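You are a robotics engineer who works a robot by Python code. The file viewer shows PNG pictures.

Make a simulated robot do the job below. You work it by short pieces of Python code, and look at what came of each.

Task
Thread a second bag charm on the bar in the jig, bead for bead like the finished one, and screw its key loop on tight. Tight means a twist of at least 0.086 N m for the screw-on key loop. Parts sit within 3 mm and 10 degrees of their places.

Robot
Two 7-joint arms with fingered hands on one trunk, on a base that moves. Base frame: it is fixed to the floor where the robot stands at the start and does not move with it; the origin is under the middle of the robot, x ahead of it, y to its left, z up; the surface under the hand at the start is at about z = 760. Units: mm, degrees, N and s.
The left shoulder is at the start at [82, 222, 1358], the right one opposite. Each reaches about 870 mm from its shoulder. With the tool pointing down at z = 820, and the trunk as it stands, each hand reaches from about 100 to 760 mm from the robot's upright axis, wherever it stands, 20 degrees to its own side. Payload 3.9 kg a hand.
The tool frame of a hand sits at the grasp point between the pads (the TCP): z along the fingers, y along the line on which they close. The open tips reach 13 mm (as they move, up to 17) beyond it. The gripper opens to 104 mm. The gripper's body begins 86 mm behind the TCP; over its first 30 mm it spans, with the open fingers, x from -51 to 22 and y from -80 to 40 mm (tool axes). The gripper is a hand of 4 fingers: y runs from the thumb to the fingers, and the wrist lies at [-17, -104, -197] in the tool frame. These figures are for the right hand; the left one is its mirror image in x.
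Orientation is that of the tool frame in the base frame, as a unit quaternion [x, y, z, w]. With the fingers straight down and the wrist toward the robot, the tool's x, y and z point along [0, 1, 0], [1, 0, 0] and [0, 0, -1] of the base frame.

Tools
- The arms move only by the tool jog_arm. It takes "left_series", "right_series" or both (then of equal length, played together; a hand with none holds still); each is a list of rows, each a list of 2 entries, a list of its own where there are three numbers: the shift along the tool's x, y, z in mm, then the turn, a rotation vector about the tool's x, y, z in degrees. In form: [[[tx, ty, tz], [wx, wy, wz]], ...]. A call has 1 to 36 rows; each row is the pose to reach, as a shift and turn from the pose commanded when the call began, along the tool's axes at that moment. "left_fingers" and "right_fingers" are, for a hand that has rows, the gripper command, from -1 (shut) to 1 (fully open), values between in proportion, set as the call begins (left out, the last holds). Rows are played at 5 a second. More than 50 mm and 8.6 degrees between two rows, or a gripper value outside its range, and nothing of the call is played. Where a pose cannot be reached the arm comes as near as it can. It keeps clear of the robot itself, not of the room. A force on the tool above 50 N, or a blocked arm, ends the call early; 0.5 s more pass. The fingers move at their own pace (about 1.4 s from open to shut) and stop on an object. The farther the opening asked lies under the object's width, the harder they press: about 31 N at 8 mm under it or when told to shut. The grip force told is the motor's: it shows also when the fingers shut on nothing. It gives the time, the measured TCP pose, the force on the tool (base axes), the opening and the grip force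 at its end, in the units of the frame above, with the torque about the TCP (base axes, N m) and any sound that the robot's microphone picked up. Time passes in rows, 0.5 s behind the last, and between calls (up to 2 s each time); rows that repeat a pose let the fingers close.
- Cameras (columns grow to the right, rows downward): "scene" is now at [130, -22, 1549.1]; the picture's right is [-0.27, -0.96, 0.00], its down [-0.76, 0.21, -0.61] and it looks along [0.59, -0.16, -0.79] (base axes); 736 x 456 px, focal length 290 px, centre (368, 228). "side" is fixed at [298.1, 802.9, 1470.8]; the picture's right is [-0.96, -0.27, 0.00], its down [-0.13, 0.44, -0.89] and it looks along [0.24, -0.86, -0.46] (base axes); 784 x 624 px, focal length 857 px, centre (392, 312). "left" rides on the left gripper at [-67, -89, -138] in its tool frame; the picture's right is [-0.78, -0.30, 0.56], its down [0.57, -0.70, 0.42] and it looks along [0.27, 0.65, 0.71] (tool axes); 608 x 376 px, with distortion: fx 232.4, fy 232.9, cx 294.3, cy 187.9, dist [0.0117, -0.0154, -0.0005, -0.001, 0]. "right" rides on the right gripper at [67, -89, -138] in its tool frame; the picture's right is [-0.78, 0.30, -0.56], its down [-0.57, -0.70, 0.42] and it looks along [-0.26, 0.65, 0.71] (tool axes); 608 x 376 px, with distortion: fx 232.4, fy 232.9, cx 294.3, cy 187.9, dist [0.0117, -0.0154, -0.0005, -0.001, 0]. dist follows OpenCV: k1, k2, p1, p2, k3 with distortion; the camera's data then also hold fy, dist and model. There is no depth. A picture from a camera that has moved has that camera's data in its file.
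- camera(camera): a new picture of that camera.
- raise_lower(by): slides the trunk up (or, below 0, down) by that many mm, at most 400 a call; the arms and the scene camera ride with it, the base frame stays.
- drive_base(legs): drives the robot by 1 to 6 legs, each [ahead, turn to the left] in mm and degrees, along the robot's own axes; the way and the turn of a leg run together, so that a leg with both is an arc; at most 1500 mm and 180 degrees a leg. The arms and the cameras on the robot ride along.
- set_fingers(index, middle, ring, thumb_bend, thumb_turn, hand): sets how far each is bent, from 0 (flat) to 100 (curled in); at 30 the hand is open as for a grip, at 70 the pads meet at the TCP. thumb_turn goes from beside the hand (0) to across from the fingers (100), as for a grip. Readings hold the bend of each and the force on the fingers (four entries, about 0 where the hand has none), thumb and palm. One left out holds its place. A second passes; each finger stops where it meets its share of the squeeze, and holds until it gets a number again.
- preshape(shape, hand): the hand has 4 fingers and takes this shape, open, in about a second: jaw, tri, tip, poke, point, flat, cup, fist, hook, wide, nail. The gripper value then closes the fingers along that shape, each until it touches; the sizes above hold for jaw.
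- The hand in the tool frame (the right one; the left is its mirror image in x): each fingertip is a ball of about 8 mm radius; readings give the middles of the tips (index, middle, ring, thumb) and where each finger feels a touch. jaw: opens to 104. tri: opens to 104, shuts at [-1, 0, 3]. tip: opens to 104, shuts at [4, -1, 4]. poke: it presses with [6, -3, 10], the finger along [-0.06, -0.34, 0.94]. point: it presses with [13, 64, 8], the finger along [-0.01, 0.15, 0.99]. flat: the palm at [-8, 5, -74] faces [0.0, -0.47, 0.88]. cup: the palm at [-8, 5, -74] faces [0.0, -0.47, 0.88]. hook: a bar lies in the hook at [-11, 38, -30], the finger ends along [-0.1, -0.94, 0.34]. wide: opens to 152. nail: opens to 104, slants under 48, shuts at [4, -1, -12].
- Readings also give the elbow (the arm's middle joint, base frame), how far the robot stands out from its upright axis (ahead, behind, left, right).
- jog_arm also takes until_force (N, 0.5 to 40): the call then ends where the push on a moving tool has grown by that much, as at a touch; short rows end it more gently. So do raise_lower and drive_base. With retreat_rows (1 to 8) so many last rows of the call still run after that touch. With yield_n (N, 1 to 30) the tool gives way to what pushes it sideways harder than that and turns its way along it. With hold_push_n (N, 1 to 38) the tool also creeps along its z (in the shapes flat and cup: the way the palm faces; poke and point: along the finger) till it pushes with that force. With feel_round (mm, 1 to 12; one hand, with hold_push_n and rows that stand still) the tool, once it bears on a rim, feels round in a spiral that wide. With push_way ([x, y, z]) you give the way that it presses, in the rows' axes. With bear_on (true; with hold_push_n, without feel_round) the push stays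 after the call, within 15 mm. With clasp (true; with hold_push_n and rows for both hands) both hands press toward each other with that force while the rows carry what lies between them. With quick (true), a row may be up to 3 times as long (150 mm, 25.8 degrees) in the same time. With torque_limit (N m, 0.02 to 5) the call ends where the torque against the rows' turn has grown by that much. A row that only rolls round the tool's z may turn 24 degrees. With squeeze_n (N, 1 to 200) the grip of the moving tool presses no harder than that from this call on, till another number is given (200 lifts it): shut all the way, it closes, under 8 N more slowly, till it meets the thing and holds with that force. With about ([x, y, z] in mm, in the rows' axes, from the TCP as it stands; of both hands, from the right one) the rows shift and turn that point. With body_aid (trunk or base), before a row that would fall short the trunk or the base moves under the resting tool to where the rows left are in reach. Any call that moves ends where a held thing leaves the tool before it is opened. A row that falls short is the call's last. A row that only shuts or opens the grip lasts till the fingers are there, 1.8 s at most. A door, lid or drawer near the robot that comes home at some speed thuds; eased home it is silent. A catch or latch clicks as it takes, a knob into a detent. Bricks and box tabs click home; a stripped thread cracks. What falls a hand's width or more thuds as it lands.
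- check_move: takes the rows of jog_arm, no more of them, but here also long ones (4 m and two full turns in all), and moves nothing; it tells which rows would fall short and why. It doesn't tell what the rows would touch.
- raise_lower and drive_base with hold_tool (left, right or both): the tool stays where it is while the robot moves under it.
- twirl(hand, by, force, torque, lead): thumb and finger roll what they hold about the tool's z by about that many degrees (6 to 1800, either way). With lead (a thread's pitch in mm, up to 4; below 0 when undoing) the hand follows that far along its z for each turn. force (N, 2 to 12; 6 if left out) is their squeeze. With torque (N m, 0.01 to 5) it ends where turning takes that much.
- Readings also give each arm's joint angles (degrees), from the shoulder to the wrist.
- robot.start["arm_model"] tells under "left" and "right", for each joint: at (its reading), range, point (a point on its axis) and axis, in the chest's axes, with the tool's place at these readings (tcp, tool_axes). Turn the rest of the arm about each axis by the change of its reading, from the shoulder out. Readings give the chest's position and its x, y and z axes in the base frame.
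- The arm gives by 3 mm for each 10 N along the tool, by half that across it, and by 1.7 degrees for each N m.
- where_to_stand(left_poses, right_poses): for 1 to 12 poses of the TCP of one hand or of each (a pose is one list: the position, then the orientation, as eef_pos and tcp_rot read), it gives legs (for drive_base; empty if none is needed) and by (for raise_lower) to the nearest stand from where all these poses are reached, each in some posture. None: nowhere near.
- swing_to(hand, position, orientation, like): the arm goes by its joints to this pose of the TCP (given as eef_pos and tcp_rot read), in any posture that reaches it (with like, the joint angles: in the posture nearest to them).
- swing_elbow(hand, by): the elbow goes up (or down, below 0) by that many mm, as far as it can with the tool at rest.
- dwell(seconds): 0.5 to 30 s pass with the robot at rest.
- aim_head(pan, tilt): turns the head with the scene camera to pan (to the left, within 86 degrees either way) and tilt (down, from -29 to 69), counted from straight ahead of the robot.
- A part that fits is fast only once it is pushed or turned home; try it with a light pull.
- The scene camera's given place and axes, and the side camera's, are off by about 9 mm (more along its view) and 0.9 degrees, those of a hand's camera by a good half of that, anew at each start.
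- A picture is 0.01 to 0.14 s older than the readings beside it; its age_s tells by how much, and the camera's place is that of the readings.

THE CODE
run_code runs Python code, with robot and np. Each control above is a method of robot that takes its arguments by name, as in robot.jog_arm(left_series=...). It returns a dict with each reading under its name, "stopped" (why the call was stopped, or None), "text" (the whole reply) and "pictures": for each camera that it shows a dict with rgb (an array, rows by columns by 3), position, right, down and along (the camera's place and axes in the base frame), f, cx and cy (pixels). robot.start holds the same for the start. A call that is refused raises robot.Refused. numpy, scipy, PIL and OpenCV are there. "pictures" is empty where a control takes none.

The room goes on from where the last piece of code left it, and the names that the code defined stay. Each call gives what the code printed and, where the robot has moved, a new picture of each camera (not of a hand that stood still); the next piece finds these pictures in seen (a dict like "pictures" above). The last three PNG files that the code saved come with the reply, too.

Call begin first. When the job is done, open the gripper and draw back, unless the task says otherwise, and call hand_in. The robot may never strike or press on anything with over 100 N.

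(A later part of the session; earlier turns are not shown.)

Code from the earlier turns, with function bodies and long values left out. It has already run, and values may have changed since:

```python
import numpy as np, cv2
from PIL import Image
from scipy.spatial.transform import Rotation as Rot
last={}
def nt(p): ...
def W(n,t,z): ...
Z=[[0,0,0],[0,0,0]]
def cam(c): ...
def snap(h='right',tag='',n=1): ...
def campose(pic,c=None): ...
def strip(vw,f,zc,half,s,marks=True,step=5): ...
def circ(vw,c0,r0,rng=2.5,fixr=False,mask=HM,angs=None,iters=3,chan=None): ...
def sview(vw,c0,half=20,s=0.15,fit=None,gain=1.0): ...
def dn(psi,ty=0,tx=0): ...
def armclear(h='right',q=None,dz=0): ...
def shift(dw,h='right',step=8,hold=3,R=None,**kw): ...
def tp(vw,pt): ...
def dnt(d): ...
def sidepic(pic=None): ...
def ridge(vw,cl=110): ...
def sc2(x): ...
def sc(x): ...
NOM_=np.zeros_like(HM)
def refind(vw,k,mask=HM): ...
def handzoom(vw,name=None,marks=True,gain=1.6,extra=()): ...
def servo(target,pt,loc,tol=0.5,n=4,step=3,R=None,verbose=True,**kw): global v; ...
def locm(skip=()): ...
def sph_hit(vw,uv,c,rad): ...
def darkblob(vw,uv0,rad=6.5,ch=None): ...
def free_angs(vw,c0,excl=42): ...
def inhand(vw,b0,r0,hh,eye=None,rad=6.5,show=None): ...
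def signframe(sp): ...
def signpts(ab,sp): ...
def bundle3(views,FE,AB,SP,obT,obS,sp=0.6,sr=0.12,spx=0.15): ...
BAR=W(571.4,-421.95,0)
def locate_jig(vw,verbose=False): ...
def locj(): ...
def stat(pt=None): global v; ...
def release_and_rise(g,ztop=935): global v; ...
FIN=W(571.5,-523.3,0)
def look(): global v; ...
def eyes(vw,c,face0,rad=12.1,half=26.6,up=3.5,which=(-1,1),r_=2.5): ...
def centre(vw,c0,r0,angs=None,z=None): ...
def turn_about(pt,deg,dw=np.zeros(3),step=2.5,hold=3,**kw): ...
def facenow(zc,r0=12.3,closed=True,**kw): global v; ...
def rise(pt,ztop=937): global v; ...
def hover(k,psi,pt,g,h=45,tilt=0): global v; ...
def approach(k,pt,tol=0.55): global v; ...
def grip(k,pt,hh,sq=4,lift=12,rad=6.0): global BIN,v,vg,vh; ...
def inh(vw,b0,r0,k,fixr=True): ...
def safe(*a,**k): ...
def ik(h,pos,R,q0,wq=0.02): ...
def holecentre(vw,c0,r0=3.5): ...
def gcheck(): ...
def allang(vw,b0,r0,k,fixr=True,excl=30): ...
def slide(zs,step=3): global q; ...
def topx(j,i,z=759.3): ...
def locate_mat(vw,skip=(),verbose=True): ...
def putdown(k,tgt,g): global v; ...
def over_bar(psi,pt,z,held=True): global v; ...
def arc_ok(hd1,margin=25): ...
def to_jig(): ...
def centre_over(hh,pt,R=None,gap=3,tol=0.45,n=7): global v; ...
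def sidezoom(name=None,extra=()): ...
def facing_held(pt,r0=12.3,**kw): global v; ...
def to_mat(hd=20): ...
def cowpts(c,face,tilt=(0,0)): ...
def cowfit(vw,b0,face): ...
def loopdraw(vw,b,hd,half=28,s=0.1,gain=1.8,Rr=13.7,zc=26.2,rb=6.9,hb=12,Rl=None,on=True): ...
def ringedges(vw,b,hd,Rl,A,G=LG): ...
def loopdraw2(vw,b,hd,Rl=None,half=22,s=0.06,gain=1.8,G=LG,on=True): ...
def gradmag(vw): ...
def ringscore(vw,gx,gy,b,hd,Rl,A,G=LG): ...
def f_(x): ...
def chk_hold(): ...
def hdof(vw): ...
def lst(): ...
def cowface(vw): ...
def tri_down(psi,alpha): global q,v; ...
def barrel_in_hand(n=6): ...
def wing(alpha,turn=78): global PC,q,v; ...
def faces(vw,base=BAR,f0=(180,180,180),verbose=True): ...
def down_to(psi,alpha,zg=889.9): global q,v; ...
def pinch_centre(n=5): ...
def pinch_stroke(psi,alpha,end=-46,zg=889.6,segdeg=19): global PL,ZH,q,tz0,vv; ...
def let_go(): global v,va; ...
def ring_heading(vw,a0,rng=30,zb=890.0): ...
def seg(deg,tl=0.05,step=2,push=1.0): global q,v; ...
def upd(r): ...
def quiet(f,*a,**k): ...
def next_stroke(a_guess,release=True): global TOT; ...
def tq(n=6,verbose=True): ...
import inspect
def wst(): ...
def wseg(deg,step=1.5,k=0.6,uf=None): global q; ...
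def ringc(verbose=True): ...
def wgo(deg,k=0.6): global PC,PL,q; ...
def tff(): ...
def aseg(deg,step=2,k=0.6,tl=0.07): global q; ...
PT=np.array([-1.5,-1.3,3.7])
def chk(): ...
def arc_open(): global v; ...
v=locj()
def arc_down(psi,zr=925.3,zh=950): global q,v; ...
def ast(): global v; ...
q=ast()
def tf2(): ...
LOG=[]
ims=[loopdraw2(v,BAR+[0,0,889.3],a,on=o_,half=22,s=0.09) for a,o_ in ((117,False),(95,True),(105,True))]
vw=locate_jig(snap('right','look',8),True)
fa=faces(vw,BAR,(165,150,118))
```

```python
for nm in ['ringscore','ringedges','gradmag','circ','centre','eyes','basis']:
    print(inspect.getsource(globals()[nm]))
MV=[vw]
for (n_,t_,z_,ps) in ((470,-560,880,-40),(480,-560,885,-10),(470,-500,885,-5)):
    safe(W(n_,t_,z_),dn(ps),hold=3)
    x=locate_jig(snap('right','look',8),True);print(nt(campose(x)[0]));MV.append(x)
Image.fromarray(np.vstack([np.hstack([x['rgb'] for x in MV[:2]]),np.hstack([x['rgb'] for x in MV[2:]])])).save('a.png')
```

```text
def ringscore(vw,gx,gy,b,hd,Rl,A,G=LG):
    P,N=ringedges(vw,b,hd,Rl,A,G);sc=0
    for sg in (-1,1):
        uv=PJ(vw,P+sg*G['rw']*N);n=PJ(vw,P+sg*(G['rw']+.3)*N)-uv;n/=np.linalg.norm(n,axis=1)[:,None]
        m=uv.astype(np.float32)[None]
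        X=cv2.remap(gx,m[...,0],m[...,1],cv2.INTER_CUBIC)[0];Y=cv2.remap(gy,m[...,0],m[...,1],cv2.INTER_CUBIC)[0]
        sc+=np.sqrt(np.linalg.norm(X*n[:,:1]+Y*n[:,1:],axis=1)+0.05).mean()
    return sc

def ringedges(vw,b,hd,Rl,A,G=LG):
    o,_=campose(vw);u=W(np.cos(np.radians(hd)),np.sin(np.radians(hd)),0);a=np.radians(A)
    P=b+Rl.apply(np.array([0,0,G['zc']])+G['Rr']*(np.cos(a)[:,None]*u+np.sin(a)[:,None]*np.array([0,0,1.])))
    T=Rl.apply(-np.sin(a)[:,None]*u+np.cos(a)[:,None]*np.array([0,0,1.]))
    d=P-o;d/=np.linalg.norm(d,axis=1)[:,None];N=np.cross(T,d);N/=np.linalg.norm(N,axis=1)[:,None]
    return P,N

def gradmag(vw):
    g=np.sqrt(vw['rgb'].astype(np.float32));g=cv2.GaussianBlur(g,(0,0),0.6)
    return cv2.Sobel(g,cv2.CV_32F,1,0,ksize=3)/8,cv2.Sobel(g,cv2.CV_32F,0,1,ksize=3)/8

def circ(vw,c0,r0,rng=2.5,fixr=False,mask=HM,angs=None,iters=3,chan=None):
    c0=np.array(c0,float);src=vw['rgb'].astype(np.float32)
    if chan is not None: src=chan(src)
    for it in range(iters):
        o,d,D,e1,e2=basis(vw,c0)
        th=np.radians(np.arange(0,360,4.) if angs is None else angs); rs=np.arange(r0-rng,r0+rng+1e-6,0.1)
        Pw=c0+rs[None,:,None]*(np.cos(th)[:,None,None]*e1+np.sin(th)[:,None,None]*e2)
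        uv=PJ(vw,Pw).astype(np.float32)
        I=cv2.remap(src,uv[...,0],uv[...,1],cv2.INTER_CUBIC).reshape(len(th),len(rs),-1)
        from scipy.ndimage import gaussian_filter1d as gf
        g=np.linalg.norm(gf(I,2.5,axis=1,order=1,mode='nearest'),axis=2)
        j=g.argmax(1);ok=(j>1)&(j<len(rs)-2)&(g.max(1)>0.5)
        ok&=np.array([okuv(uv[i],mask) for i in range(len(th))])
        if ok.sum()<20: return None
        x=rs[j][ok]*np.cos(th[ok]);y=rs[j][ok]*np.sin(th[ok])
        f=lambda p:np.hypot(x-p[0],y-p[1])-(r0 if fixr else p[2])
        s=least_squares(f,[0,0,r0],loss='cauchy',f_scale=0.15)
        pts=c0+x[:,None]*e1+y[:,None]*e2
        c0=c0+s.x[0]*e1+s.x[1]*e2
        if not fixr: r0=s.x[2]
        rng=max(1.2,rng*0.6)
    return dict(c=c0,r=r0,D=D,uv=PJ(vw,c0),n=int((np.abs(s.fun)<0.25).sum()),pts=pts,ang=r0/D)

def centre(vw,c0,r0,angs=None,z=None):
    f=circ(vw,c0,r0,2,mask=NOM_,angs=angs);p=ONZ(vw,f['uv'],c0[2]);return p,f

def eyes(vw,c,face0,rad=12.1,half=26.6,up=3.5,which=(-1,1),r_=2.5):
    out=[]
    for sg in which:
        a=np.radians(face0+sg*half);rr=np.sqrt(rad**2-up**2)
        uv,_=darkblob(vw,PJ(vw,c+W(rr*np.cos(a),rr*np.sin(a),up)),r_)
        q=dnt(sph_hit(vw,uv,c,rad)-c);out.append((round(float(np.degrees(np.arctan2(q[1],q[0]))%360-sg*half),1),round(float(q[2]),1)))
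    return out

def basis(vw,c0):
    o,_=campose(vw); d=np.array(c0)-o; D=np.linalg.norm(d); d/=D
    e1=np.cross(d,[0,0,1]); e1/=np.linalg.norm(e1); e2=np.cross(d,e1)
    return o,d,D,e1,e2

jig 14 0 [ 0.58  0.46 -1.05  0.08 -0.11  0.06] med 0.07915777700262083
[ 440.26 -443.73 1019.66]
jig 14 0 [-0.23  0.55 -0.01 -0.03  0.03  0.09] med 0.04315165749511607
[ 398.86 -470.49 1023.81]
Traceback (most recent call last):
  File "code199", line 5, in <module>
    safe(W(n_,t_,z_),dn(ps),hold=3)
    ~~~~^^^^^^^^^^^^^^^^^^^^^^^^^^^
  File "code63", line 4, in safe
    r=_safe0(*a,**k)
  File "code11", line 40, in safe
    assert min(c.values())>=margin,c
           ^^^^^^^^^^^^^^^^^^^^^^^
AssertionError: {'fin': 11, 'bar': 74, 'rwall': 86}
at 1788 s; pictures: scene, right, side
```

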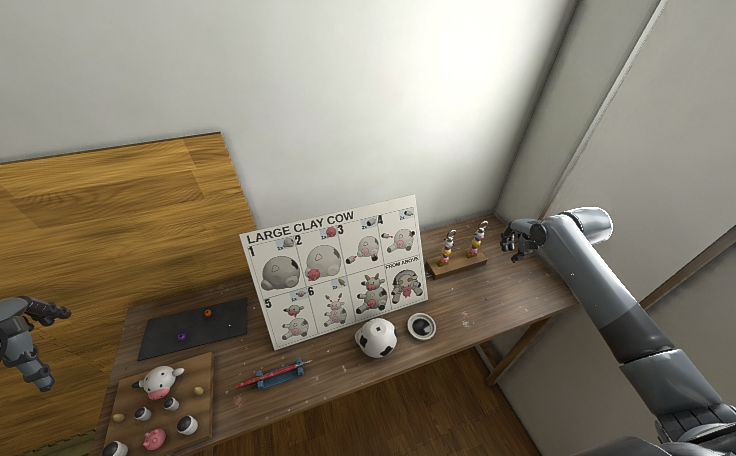

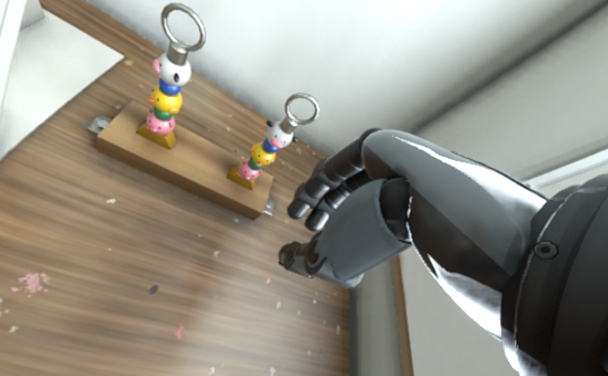

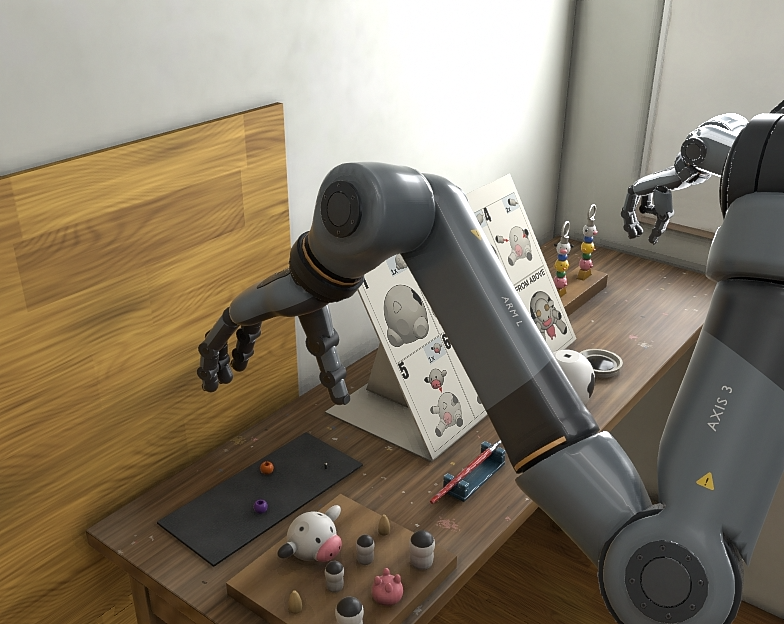

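```python
from scipy.optimize import minimize
def ringfit(vw,base,hd0,zb0=889.5):
    gx,gy=gradmag(vw);A=np.arange(-50,231,4.);o,_=campose(vw);d=base-o;d[2]=0;d/=np.linalg.norm(d);e1=np.array([d[1],-d[0],0])
    f=lambda x:-ringscore(vw,gx,gy,base+e1*x[0]+[0,0,x[1]],x[2]*5,Rot.identity(),A)
    c=min(((f([a,b,h/5]),a,b,h/5) for a in np.arange(-2,2.1,1) for b in np.arange(zb0-3,zb0+2.1,0.7) for h in (hd0-8,hd0,hd0+8)))
    s=minimize(f,c[1:],method='Nelder-Mead',options=dict(initial_simplex=np.array(c[1:])+np.r_[np.zeros((1,3)),0.4*np.eye(3)],xatol=0.02,fatol=1e-4))
    return s.x[0],s.x[1],s.x[2]*5
def beadz(vw,base,zc,r):
    f=circ(vw,base+[0,0,zc],r,1.8,mask=NOM_,angs=np.r_[np.arange(-50,55,2.),np.arange(125,231,2.)],fixr=True)
    if not f: return None
    o,_=campose(vw);d=base-o;d[2]=0;D=np.linalg.norm(d);d/=D;e1=np.array([d[1],-d[0],0]);ray=f['c']-o;p=o+ray*D/(ray@d)
    return round(float((p-base)@e1),2),round(float(p[2]),2)
for x in MV:
    print('cam',nt(campose(x)[0]).round())
    for nm,b,h in (('BAR',BAR,100),('FIN',FIN,90)):
        rf=ringfit(x,b,h);bz=[beadz(x,b,zc,r_) for zc,r_ in ((812.2,12.2),(846,12.2),(879.8,12.2))]
        print(' ',nm,'ring',np.round(rf,2),'beads',bz,'barrel-cow',round(rf[1]-bz[2][1],2))
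Image.fromarray(np.hstack([strip(x,b,895,(180,400),0.11) for x in MV[1:] for b in (BAR,FIN)])).save('a.png')
```

```text
cam [ 429. -387. 1014.]
  BAR ring [  0.42 888.51  93.38] beads [(1.02, 812.78), (1.13, 844.67), (0.7, 879.33)] barrel-cow 9.18
  FIN ring [  1.3  890.95  82.18] beads [(0.56, 813.28), (0.45, 846.35), (0.56, 880.72)] barrel-cow 10.23
cam [ 440. -444. 1020.]
  BAR ring [  0.23 888.58  94.06] beads [(0.76, 812.16), (0.68, 846.29), (0.54, 878.74)] barrel-cow 9.84
  FIN ring [  0.14 889.45  88.22] beads [(0.26, 809.81), (0.03, 846.01), (0.04, 880.15)] barrel-cow 9.3
cam [ 399. -470. 1024.]
  BAR ring [  0.03 888.58  90.43] beads [(0.66, 812.42), (0.64, 846.35), (0.41, 878.63)] barrel-cow 9.95
  FIN ring [ -0.55 889.99  87.77] beads [(-0.8, 811.38), (-0.36, 846.41), (-0.48, 879.64)] barrel-cow 10.35
at 1788 s; pictures: a.png
```

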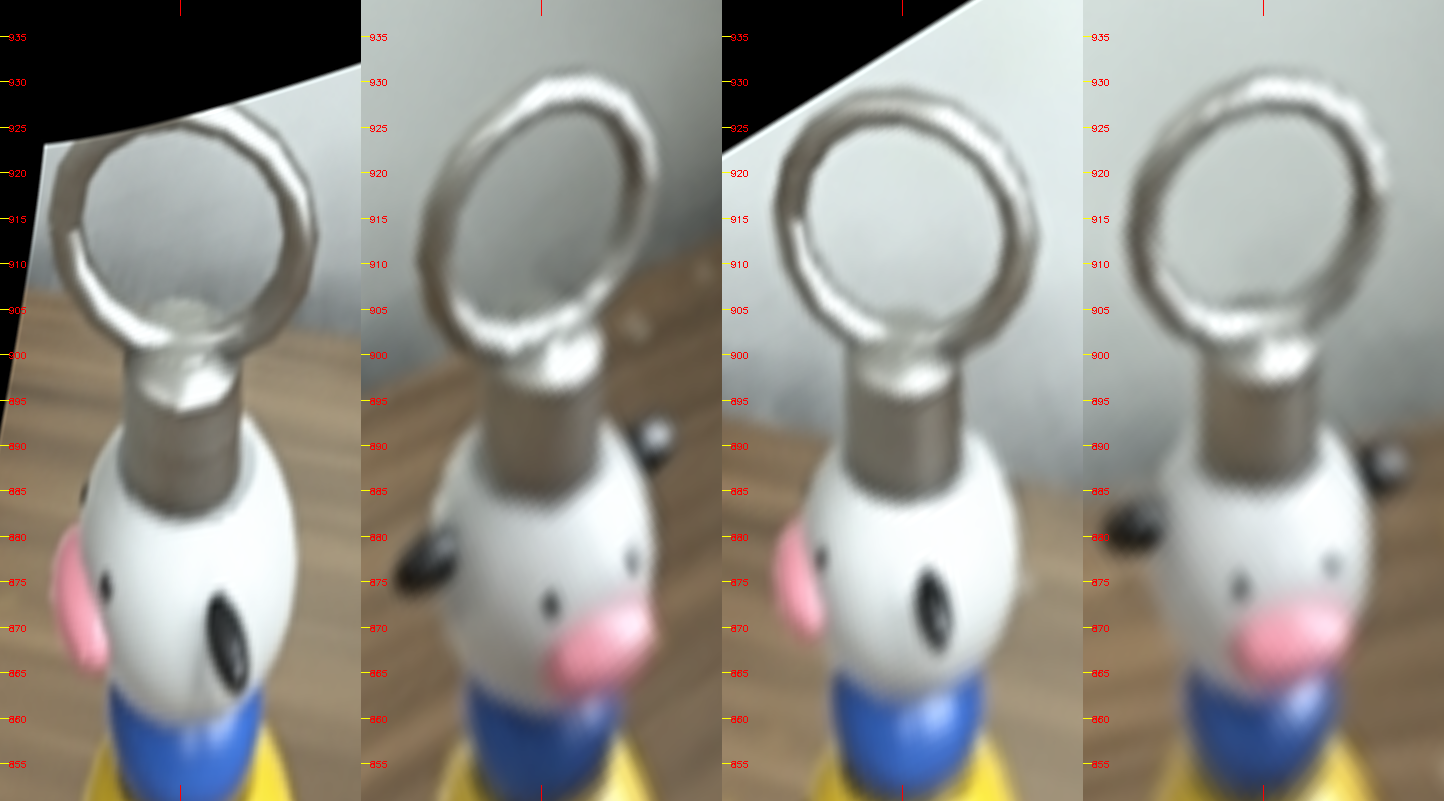

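```python
safe(W(455,-545,900),dn(-10),margin=8);safe(W(460,-490,975),dn(-5))
R=dn(3);safe(BAR+[0,0,965]-R.apply(PT),R,step=15,astep=5,margin=8);print(last['right_elbow'],armclear())
arc_down(3,zr=923.0)
a1=handzoom(v,gain=1.2);s1=sidezoom()
r=upd(robot.jog_arm(right_series=[Z]*10,right_fingers=-1,squeeze_n=14));q=ast();print(last['right_touch'],last['right_fingertips'])
Image.fromarray(np.hstack([a1,handzoom(v,gain=1.2)])).save('a.png');Image.fromarray(np.hstack([s1,sidezoom()])).save('c.png')
```

```text
!! goto right err [ 0.75 -2.46  0.7 ] 0.18 None
!! goto right err [-1.85  2.48  0.2 ] 0.46 None
[-38.8, -448.5, 1072.7] {'rwall': 179, 'sign': 195, 'fin': 212, 'back': 225}
  servo err [ 0.75 -0.52 -0.6 ]
  err [0.35 0.25 0.54] [0.0, 0.1, 0.0, 0.0, 0.0, 0.1]
psi 3.3 off [  0.6   0.2 923.2] F [0.22, -0.12, -0.13] ff 8.4 5.5 13.4 Tff 0.0033 Tz 0.0  
[[6.7, 1.1, 4.8], [-11.6, 0.6, 2.1], None, [-0.3, -4.2, -0.4]] [[7.2, 6.1, 4.0], [-10.8, 6.5, 3.8], [-29.2, -5.1, -63.7], [-0.1, -8.3, 2.8]]
at 1801 s; pictures: scene, right, side, a.png, c.png
```

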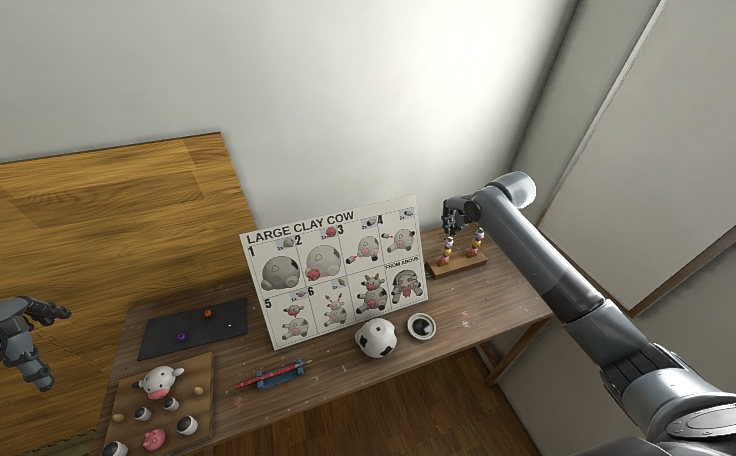

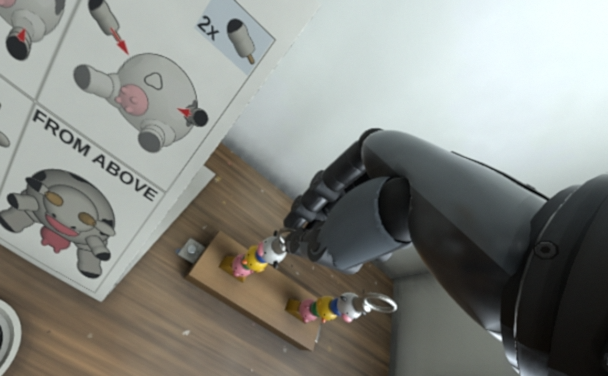

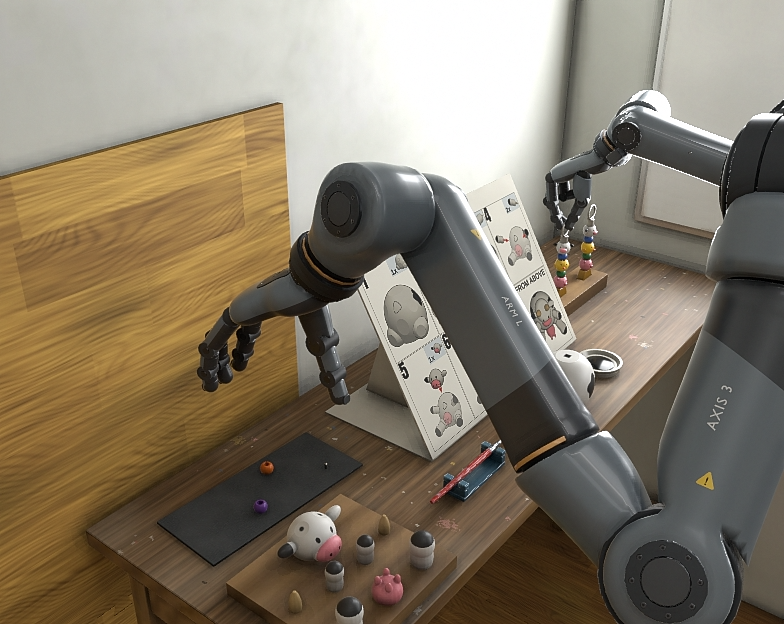

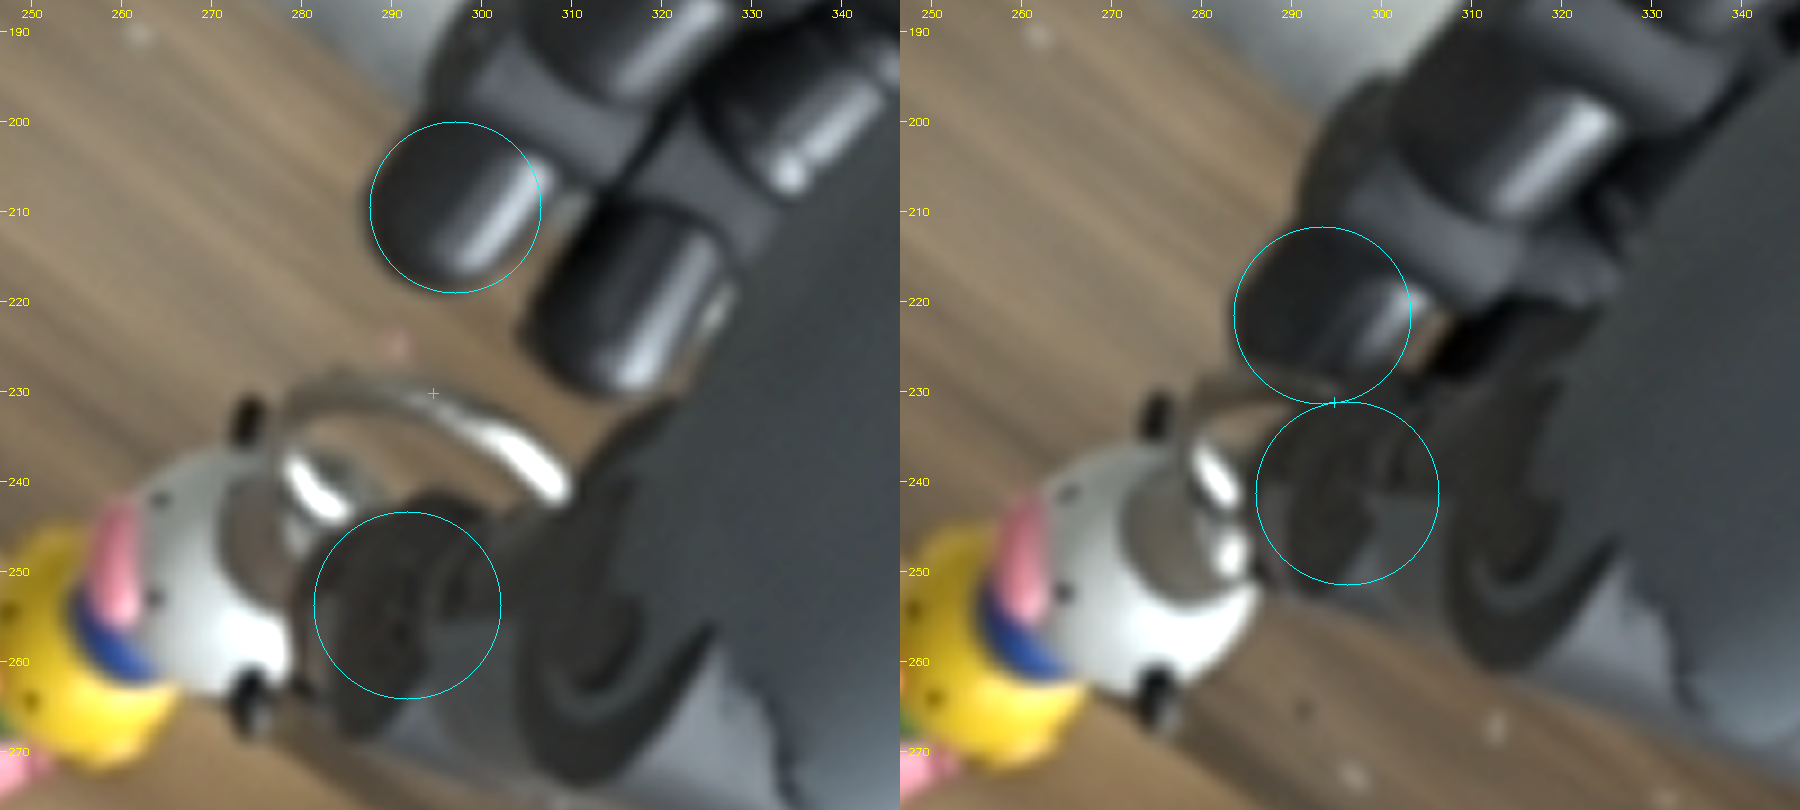

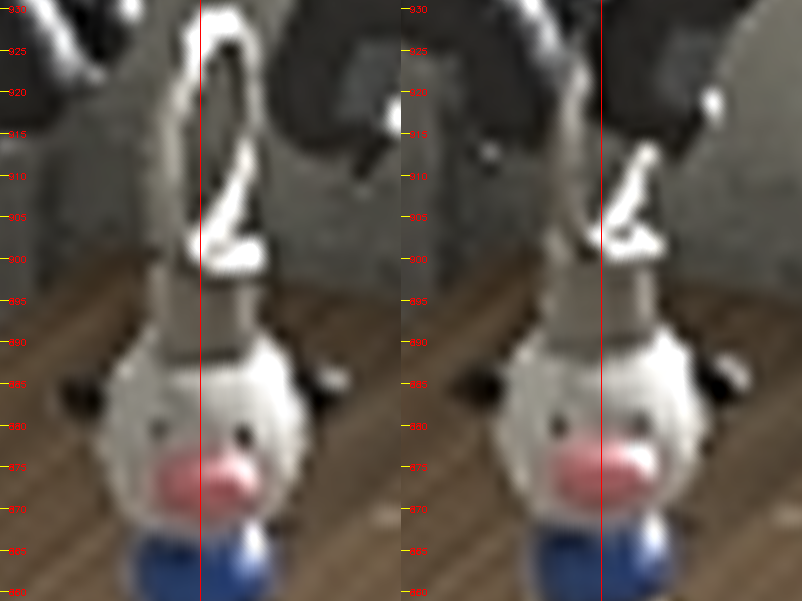

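```python
ZH=q[2]-0.3
ims=[]
for d in (-25,-28,-28):
    r=aseg(d,step=4,tl=0.1);LOG.append((hdof(v),tf2()));print('    tf2',tf2(),last['right_touch'],last['right_fingertips'][:2],last['right_fingertips'][3]);ims.append(sidepic(cam('side')))
    if r['stopped'] or tff() is None or tf2()>0.08 or np.linalg.norm(last['right_mean force'][:2])>2.5 or abs(last['right_mean force'][2])>4 or last['right_finger forces'][4]<9: break
tq(4)
Image.fromarray(np.hstack([strip(s,BAR,895,(160,300),0.12) for s in ims])).save('c.png');handzoom(v,'a.png',gain=1.1);
```

```text
psi -21.9 off [ -0.7   0.2 923.7] F [0.13, -0.6, 0.31] ff 7.3 6.5 14.1 Tff 0.0437 Tz 0.06  
    tf2 0.0213 [[9.0, 0.1, 4.3], [-11.1, 2.3, 3.4], None, [2.7, -3.0, 0.4]] [[8.1, 5.5, 3.9], [-10.9, 6.3, 3.7]] [-0.1, -8.3, 2.8]
psi -50.0 off [ -0.9  -1.4 922.9] F [-0.46, -0.53, -0.03] ff 6.7 7.3 13.9 Tff 0.0408 Tz 0.08  
    tf2 0.034 [[8.5, -0.2, 2.5], [-10.7, 1.7, 2.8], None, [1.4, -2.7, 0.3]] [[8.1, 5.5, 3.9], [-11.0, 7.8, 2.8]] [-0.1, -8.3, 2.8]
psi -77.9 off [ -1.8   0.1 922.3] F [-0.58, -0.33, -0.13] ff 5.1 7.8 12.9 Tff 0.0716 Tz 0.08  
    tf2 0.0501 [[8.3, -0.5, 2.0], [-11.3, 1.7, 3.3], None, [2.0, -2.8, -0.5]] [[6.4, 4.6, 3.6], [-11.0, 7.8, 2.8]] [-0.1, -8.3, 2.8]
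   Tz 0.069 +- 0.009 Txy [-0.07  0.01] F [-0.38 -0.33 -0.32] ff [5.6, 7.0] 12.6 touch [[8.3, -1.7, 2.6], [-9.5, 1.8, 3.4], None, [1.8, -3.8, -0.8]]
at 1810 s; pictures: scene, right, side, c.png, a.png
```

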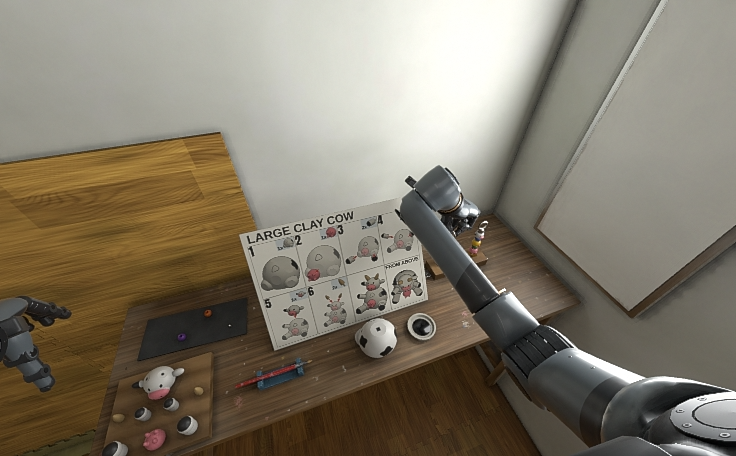

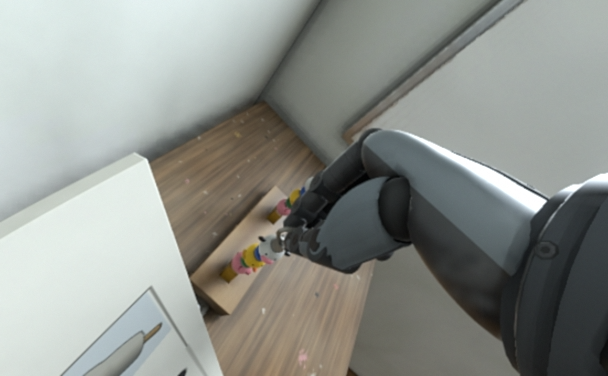

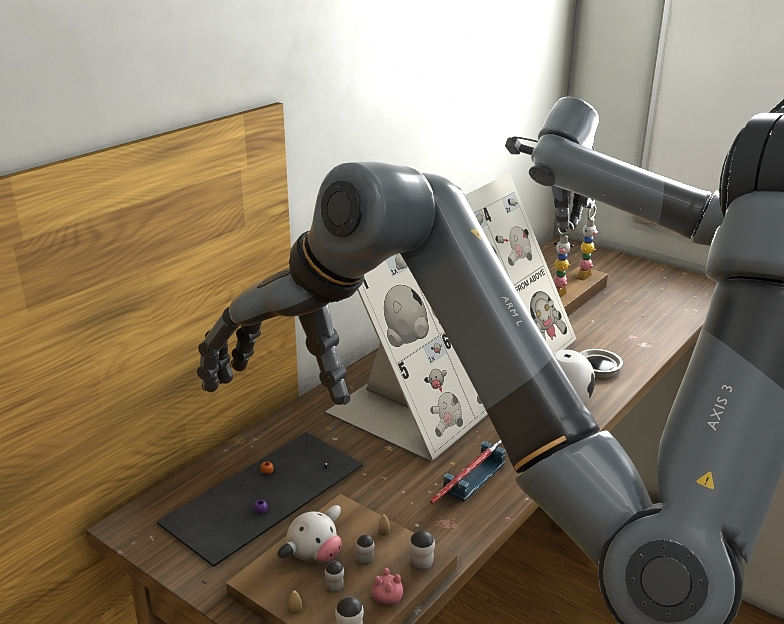

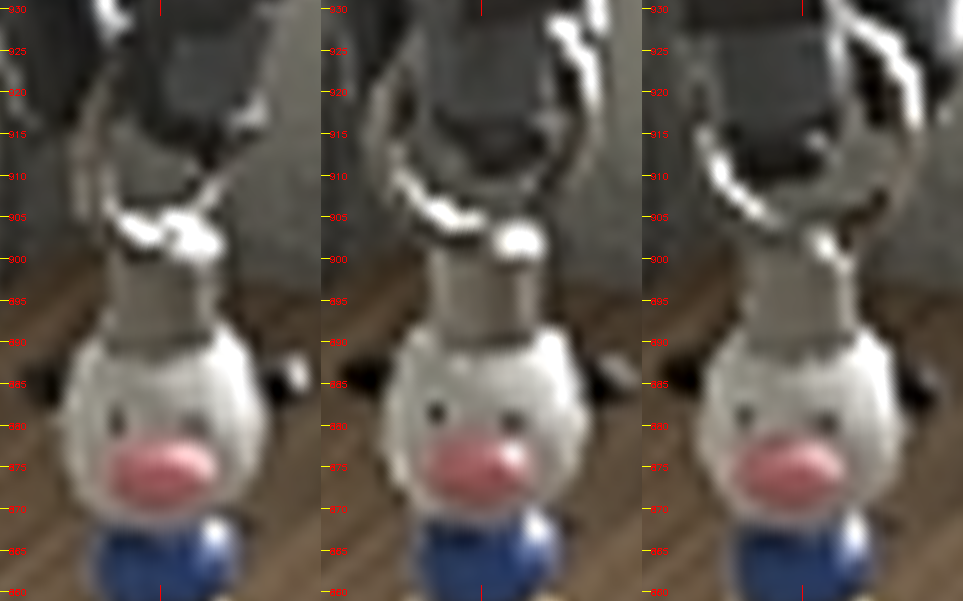

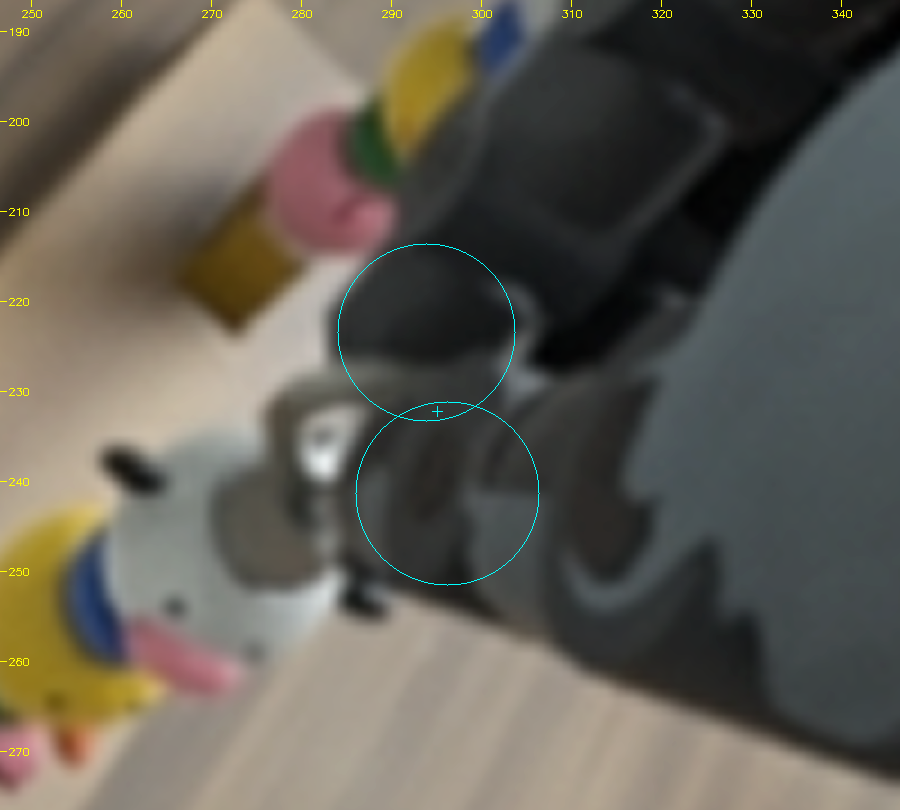

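```python
ZH=q[2]
r=aseg(-12,step=3,tl=None,k=0.4);print('    tf2',tf2(),last['right_touch'],last['right_fingertips'][:2],last['right_fingertips'][3])
tq(4);tq(4)
sidezoom('c.png');handzoom(v,'a.png',gain=1.1);
```

```text
psi -89.7 off [ -0.1  -0.1 922.5] F [-0.79, 0.03, 0.29] ff 4.9 7.9 12.7 Tff 0.0795 Tz 0.06  
    tf2 0.0525 [[8.0, -0.1, 2.0], [-11.3, 3.4, 4.3], None, [2.3, -4.3, -1.0]] [[6.4, 4.6, 3.6], [-11.0, 7.8, 2.8]] [-0.1, -8.3, 2.8]
   Tz 0.0692 +- 0.009 Txy [-0.04  0.03] F [-0.34 -0.16 -0.18] ff [5.4, 7.0] 12.5 touch [[8.2, -0.2, 1.8], [-10.9, 1.8, 2.7], None, [2.1, -2.3, -0.7]]
   Tz 0.0638 +- 0.009 Txy [-0.05  0.04] F [-0.57 -0.22 -0.08] ff [5.3, 7.4] 12.4 touch [[8.2, -1.6, 2.2], [-11.4, 2.0, 2.5], None, [1.2, -2.8, -1.0]]
at 1815 s; pictures: scene, right, side, c.png, a.png
```

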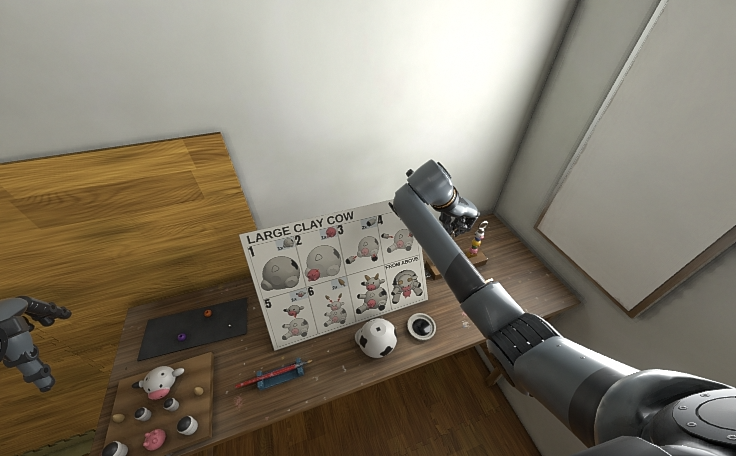

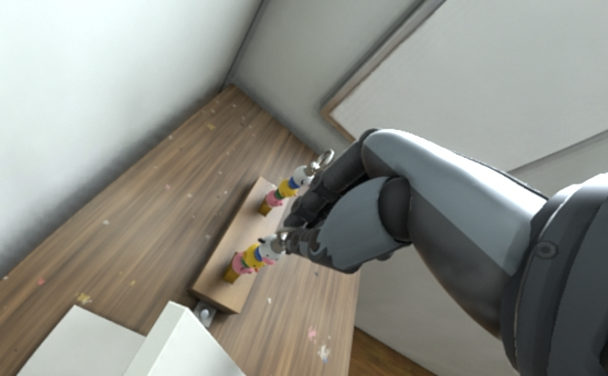

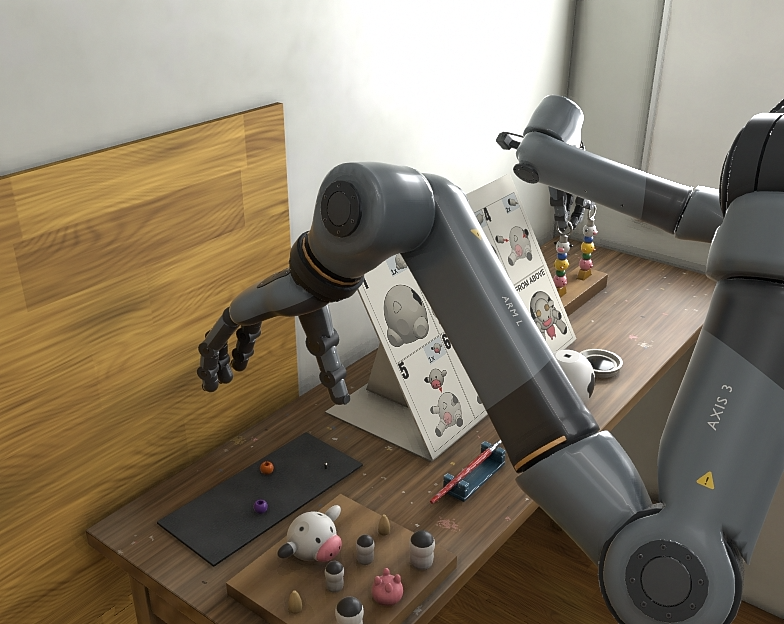

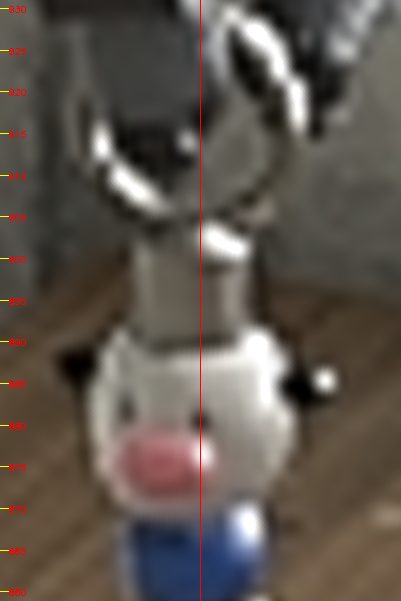

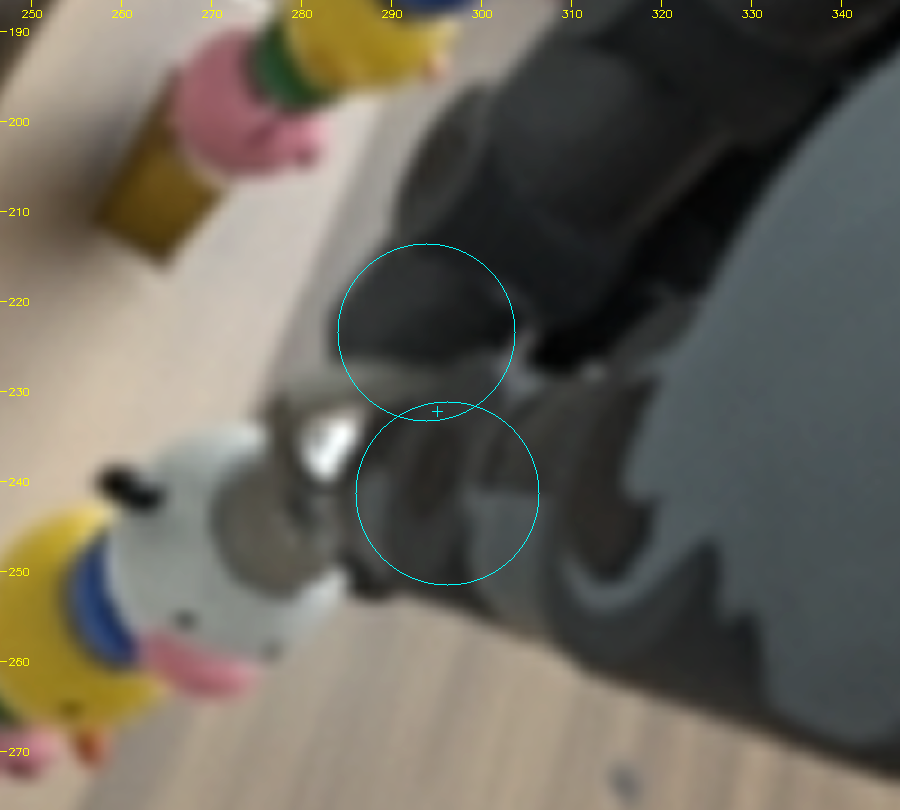

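```python
v1=v;v=locate_jig(snap('right','j',6))
Image.fromarray(np.hstack([sview(x,BAR+[0,0,835],45,0.12,gain=1.3) for x in (v1,v)])).save('a.png')
s=sidepic();s['rgb']=np.mean([s['rgb']]+[cam('side')['rgb'] for _ in range(4)],0).astype(np.uint8)
Image.fromarray(np.hstack([strip(x,BAR,850,(160,500),0.16) for x in ims+[s]])).save('c.png')
```

```text
at 1815 s; pictures: a.png, c.png
```

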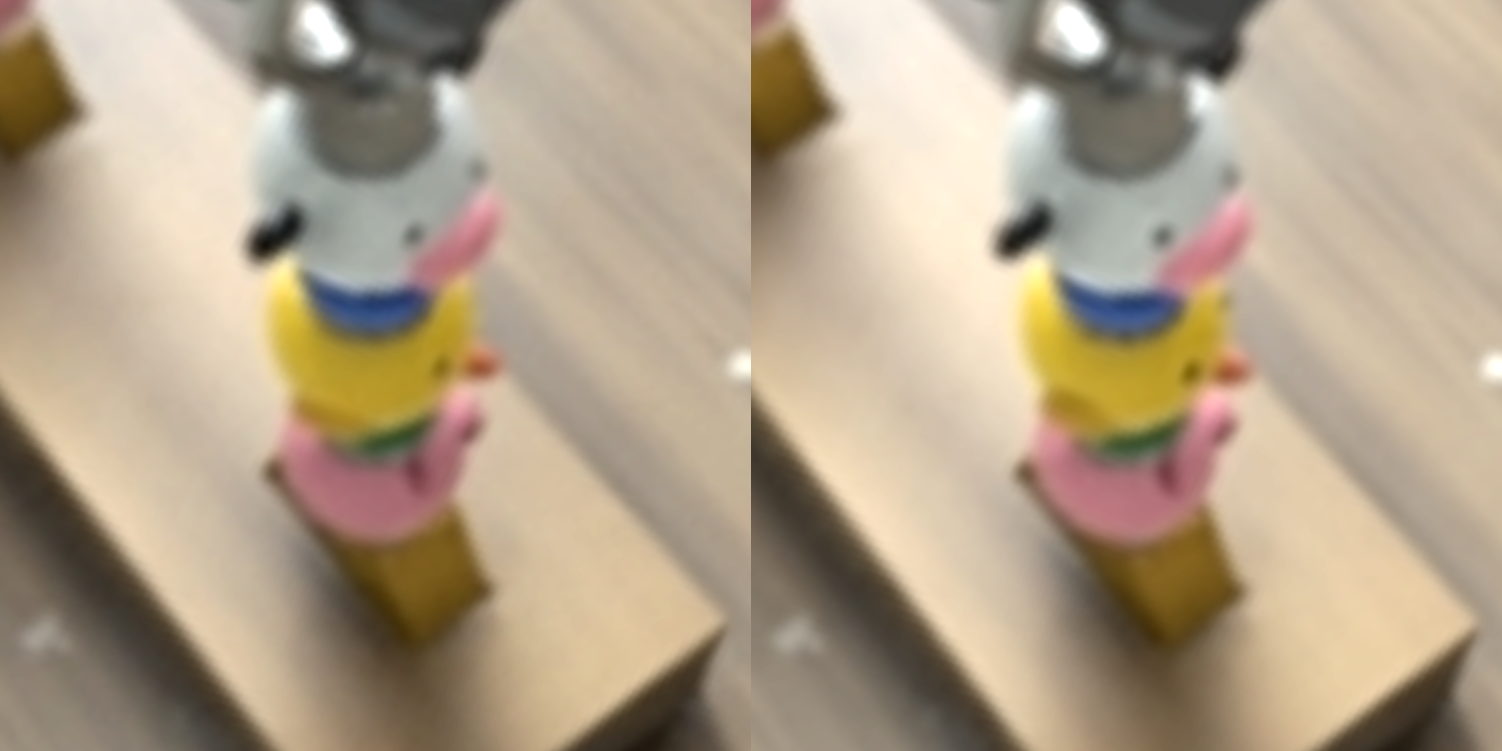

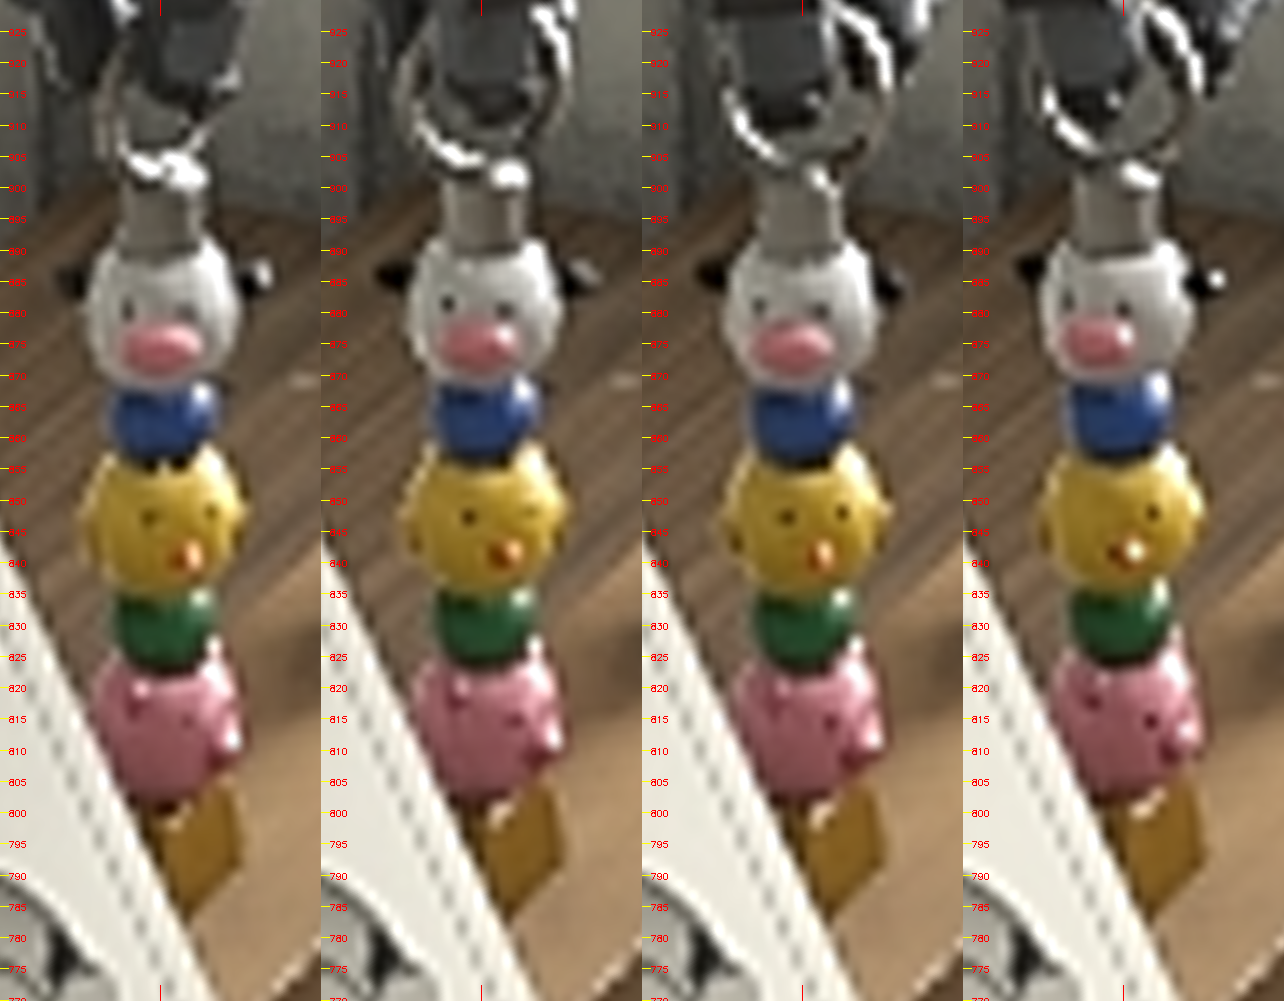

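```python
r=aseg(8,step=3,tl=None,k=0.4)
arc_open();rise(PT,957)
R=dn(-30);safe(BAR+[0,0,965]-R.apply(PT),R,step=8,astep=5,margin=8)
def frontlook(f0,hd0,name='a.png'):
    global vw,FA,AL
    safe(W(460,-480,965),dn(-30));safe(W(462,-490,885),dn(-40),hold=3)
    vw=locate_jig(snap('right','look',8));FA=faces(vw,BAR,f0);rf=ringfit(vw,BAR,hd0,888.5);AL=rf[2]
    print('faces',np.round(FA,1),'ring',np.round(rf,2),[beadz(vw,BAR,zc,12.2) for zc in (812.2,846,879.5)],'elbow',last['right_elbow'])
    Image.fromarray(np.hstack([strip(vw,BAR,858,(200,580),0.14),strip(vw,FIN,858,(200,580),0.14)])).save(name)
frontlook((163,128,100),10)
```

```text
psi -82.0 off [  0.3   0.7 922.8] F [-0.43, -0.45, 0.1] ff 4.6 4.2 8.8 Tff 0.0161 Tz -0.01  
open [[7.7, 17.4, 4.2], [-10.7, 18.2, 3.2], [0.5, -18.3, 3.5]] [0.1, 0.0, 0.0, 0.0, 0.1, 0.1]
risen [ -0.24  -0.11 956.34]
!! goto right err [-1.49  2.97  0.6 ] 0.12 None
!! goto right err [-1.9  -3.41 -0.3 ] 0.43 None
pig az 162 side off 0.86 [(165.2, 4.3), (163.8, 4.2)]
chick az 162 side off 0.71 [(122.5, 4.4), (119.0, 4.0)]
cow az 162 side off 0.7 [(98.1, 3.4), (100.8, 3.5)]
faces [164.5 120.8  99.4] ring [  0.36 888.03   8.96] [(0.79, 812.63), (0.86, 845.82), (0.72, 879.28)] elbow [-103.2, -354.4, 1014.8]
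at 1827 s; pictures: scene, right, side, a.png
```

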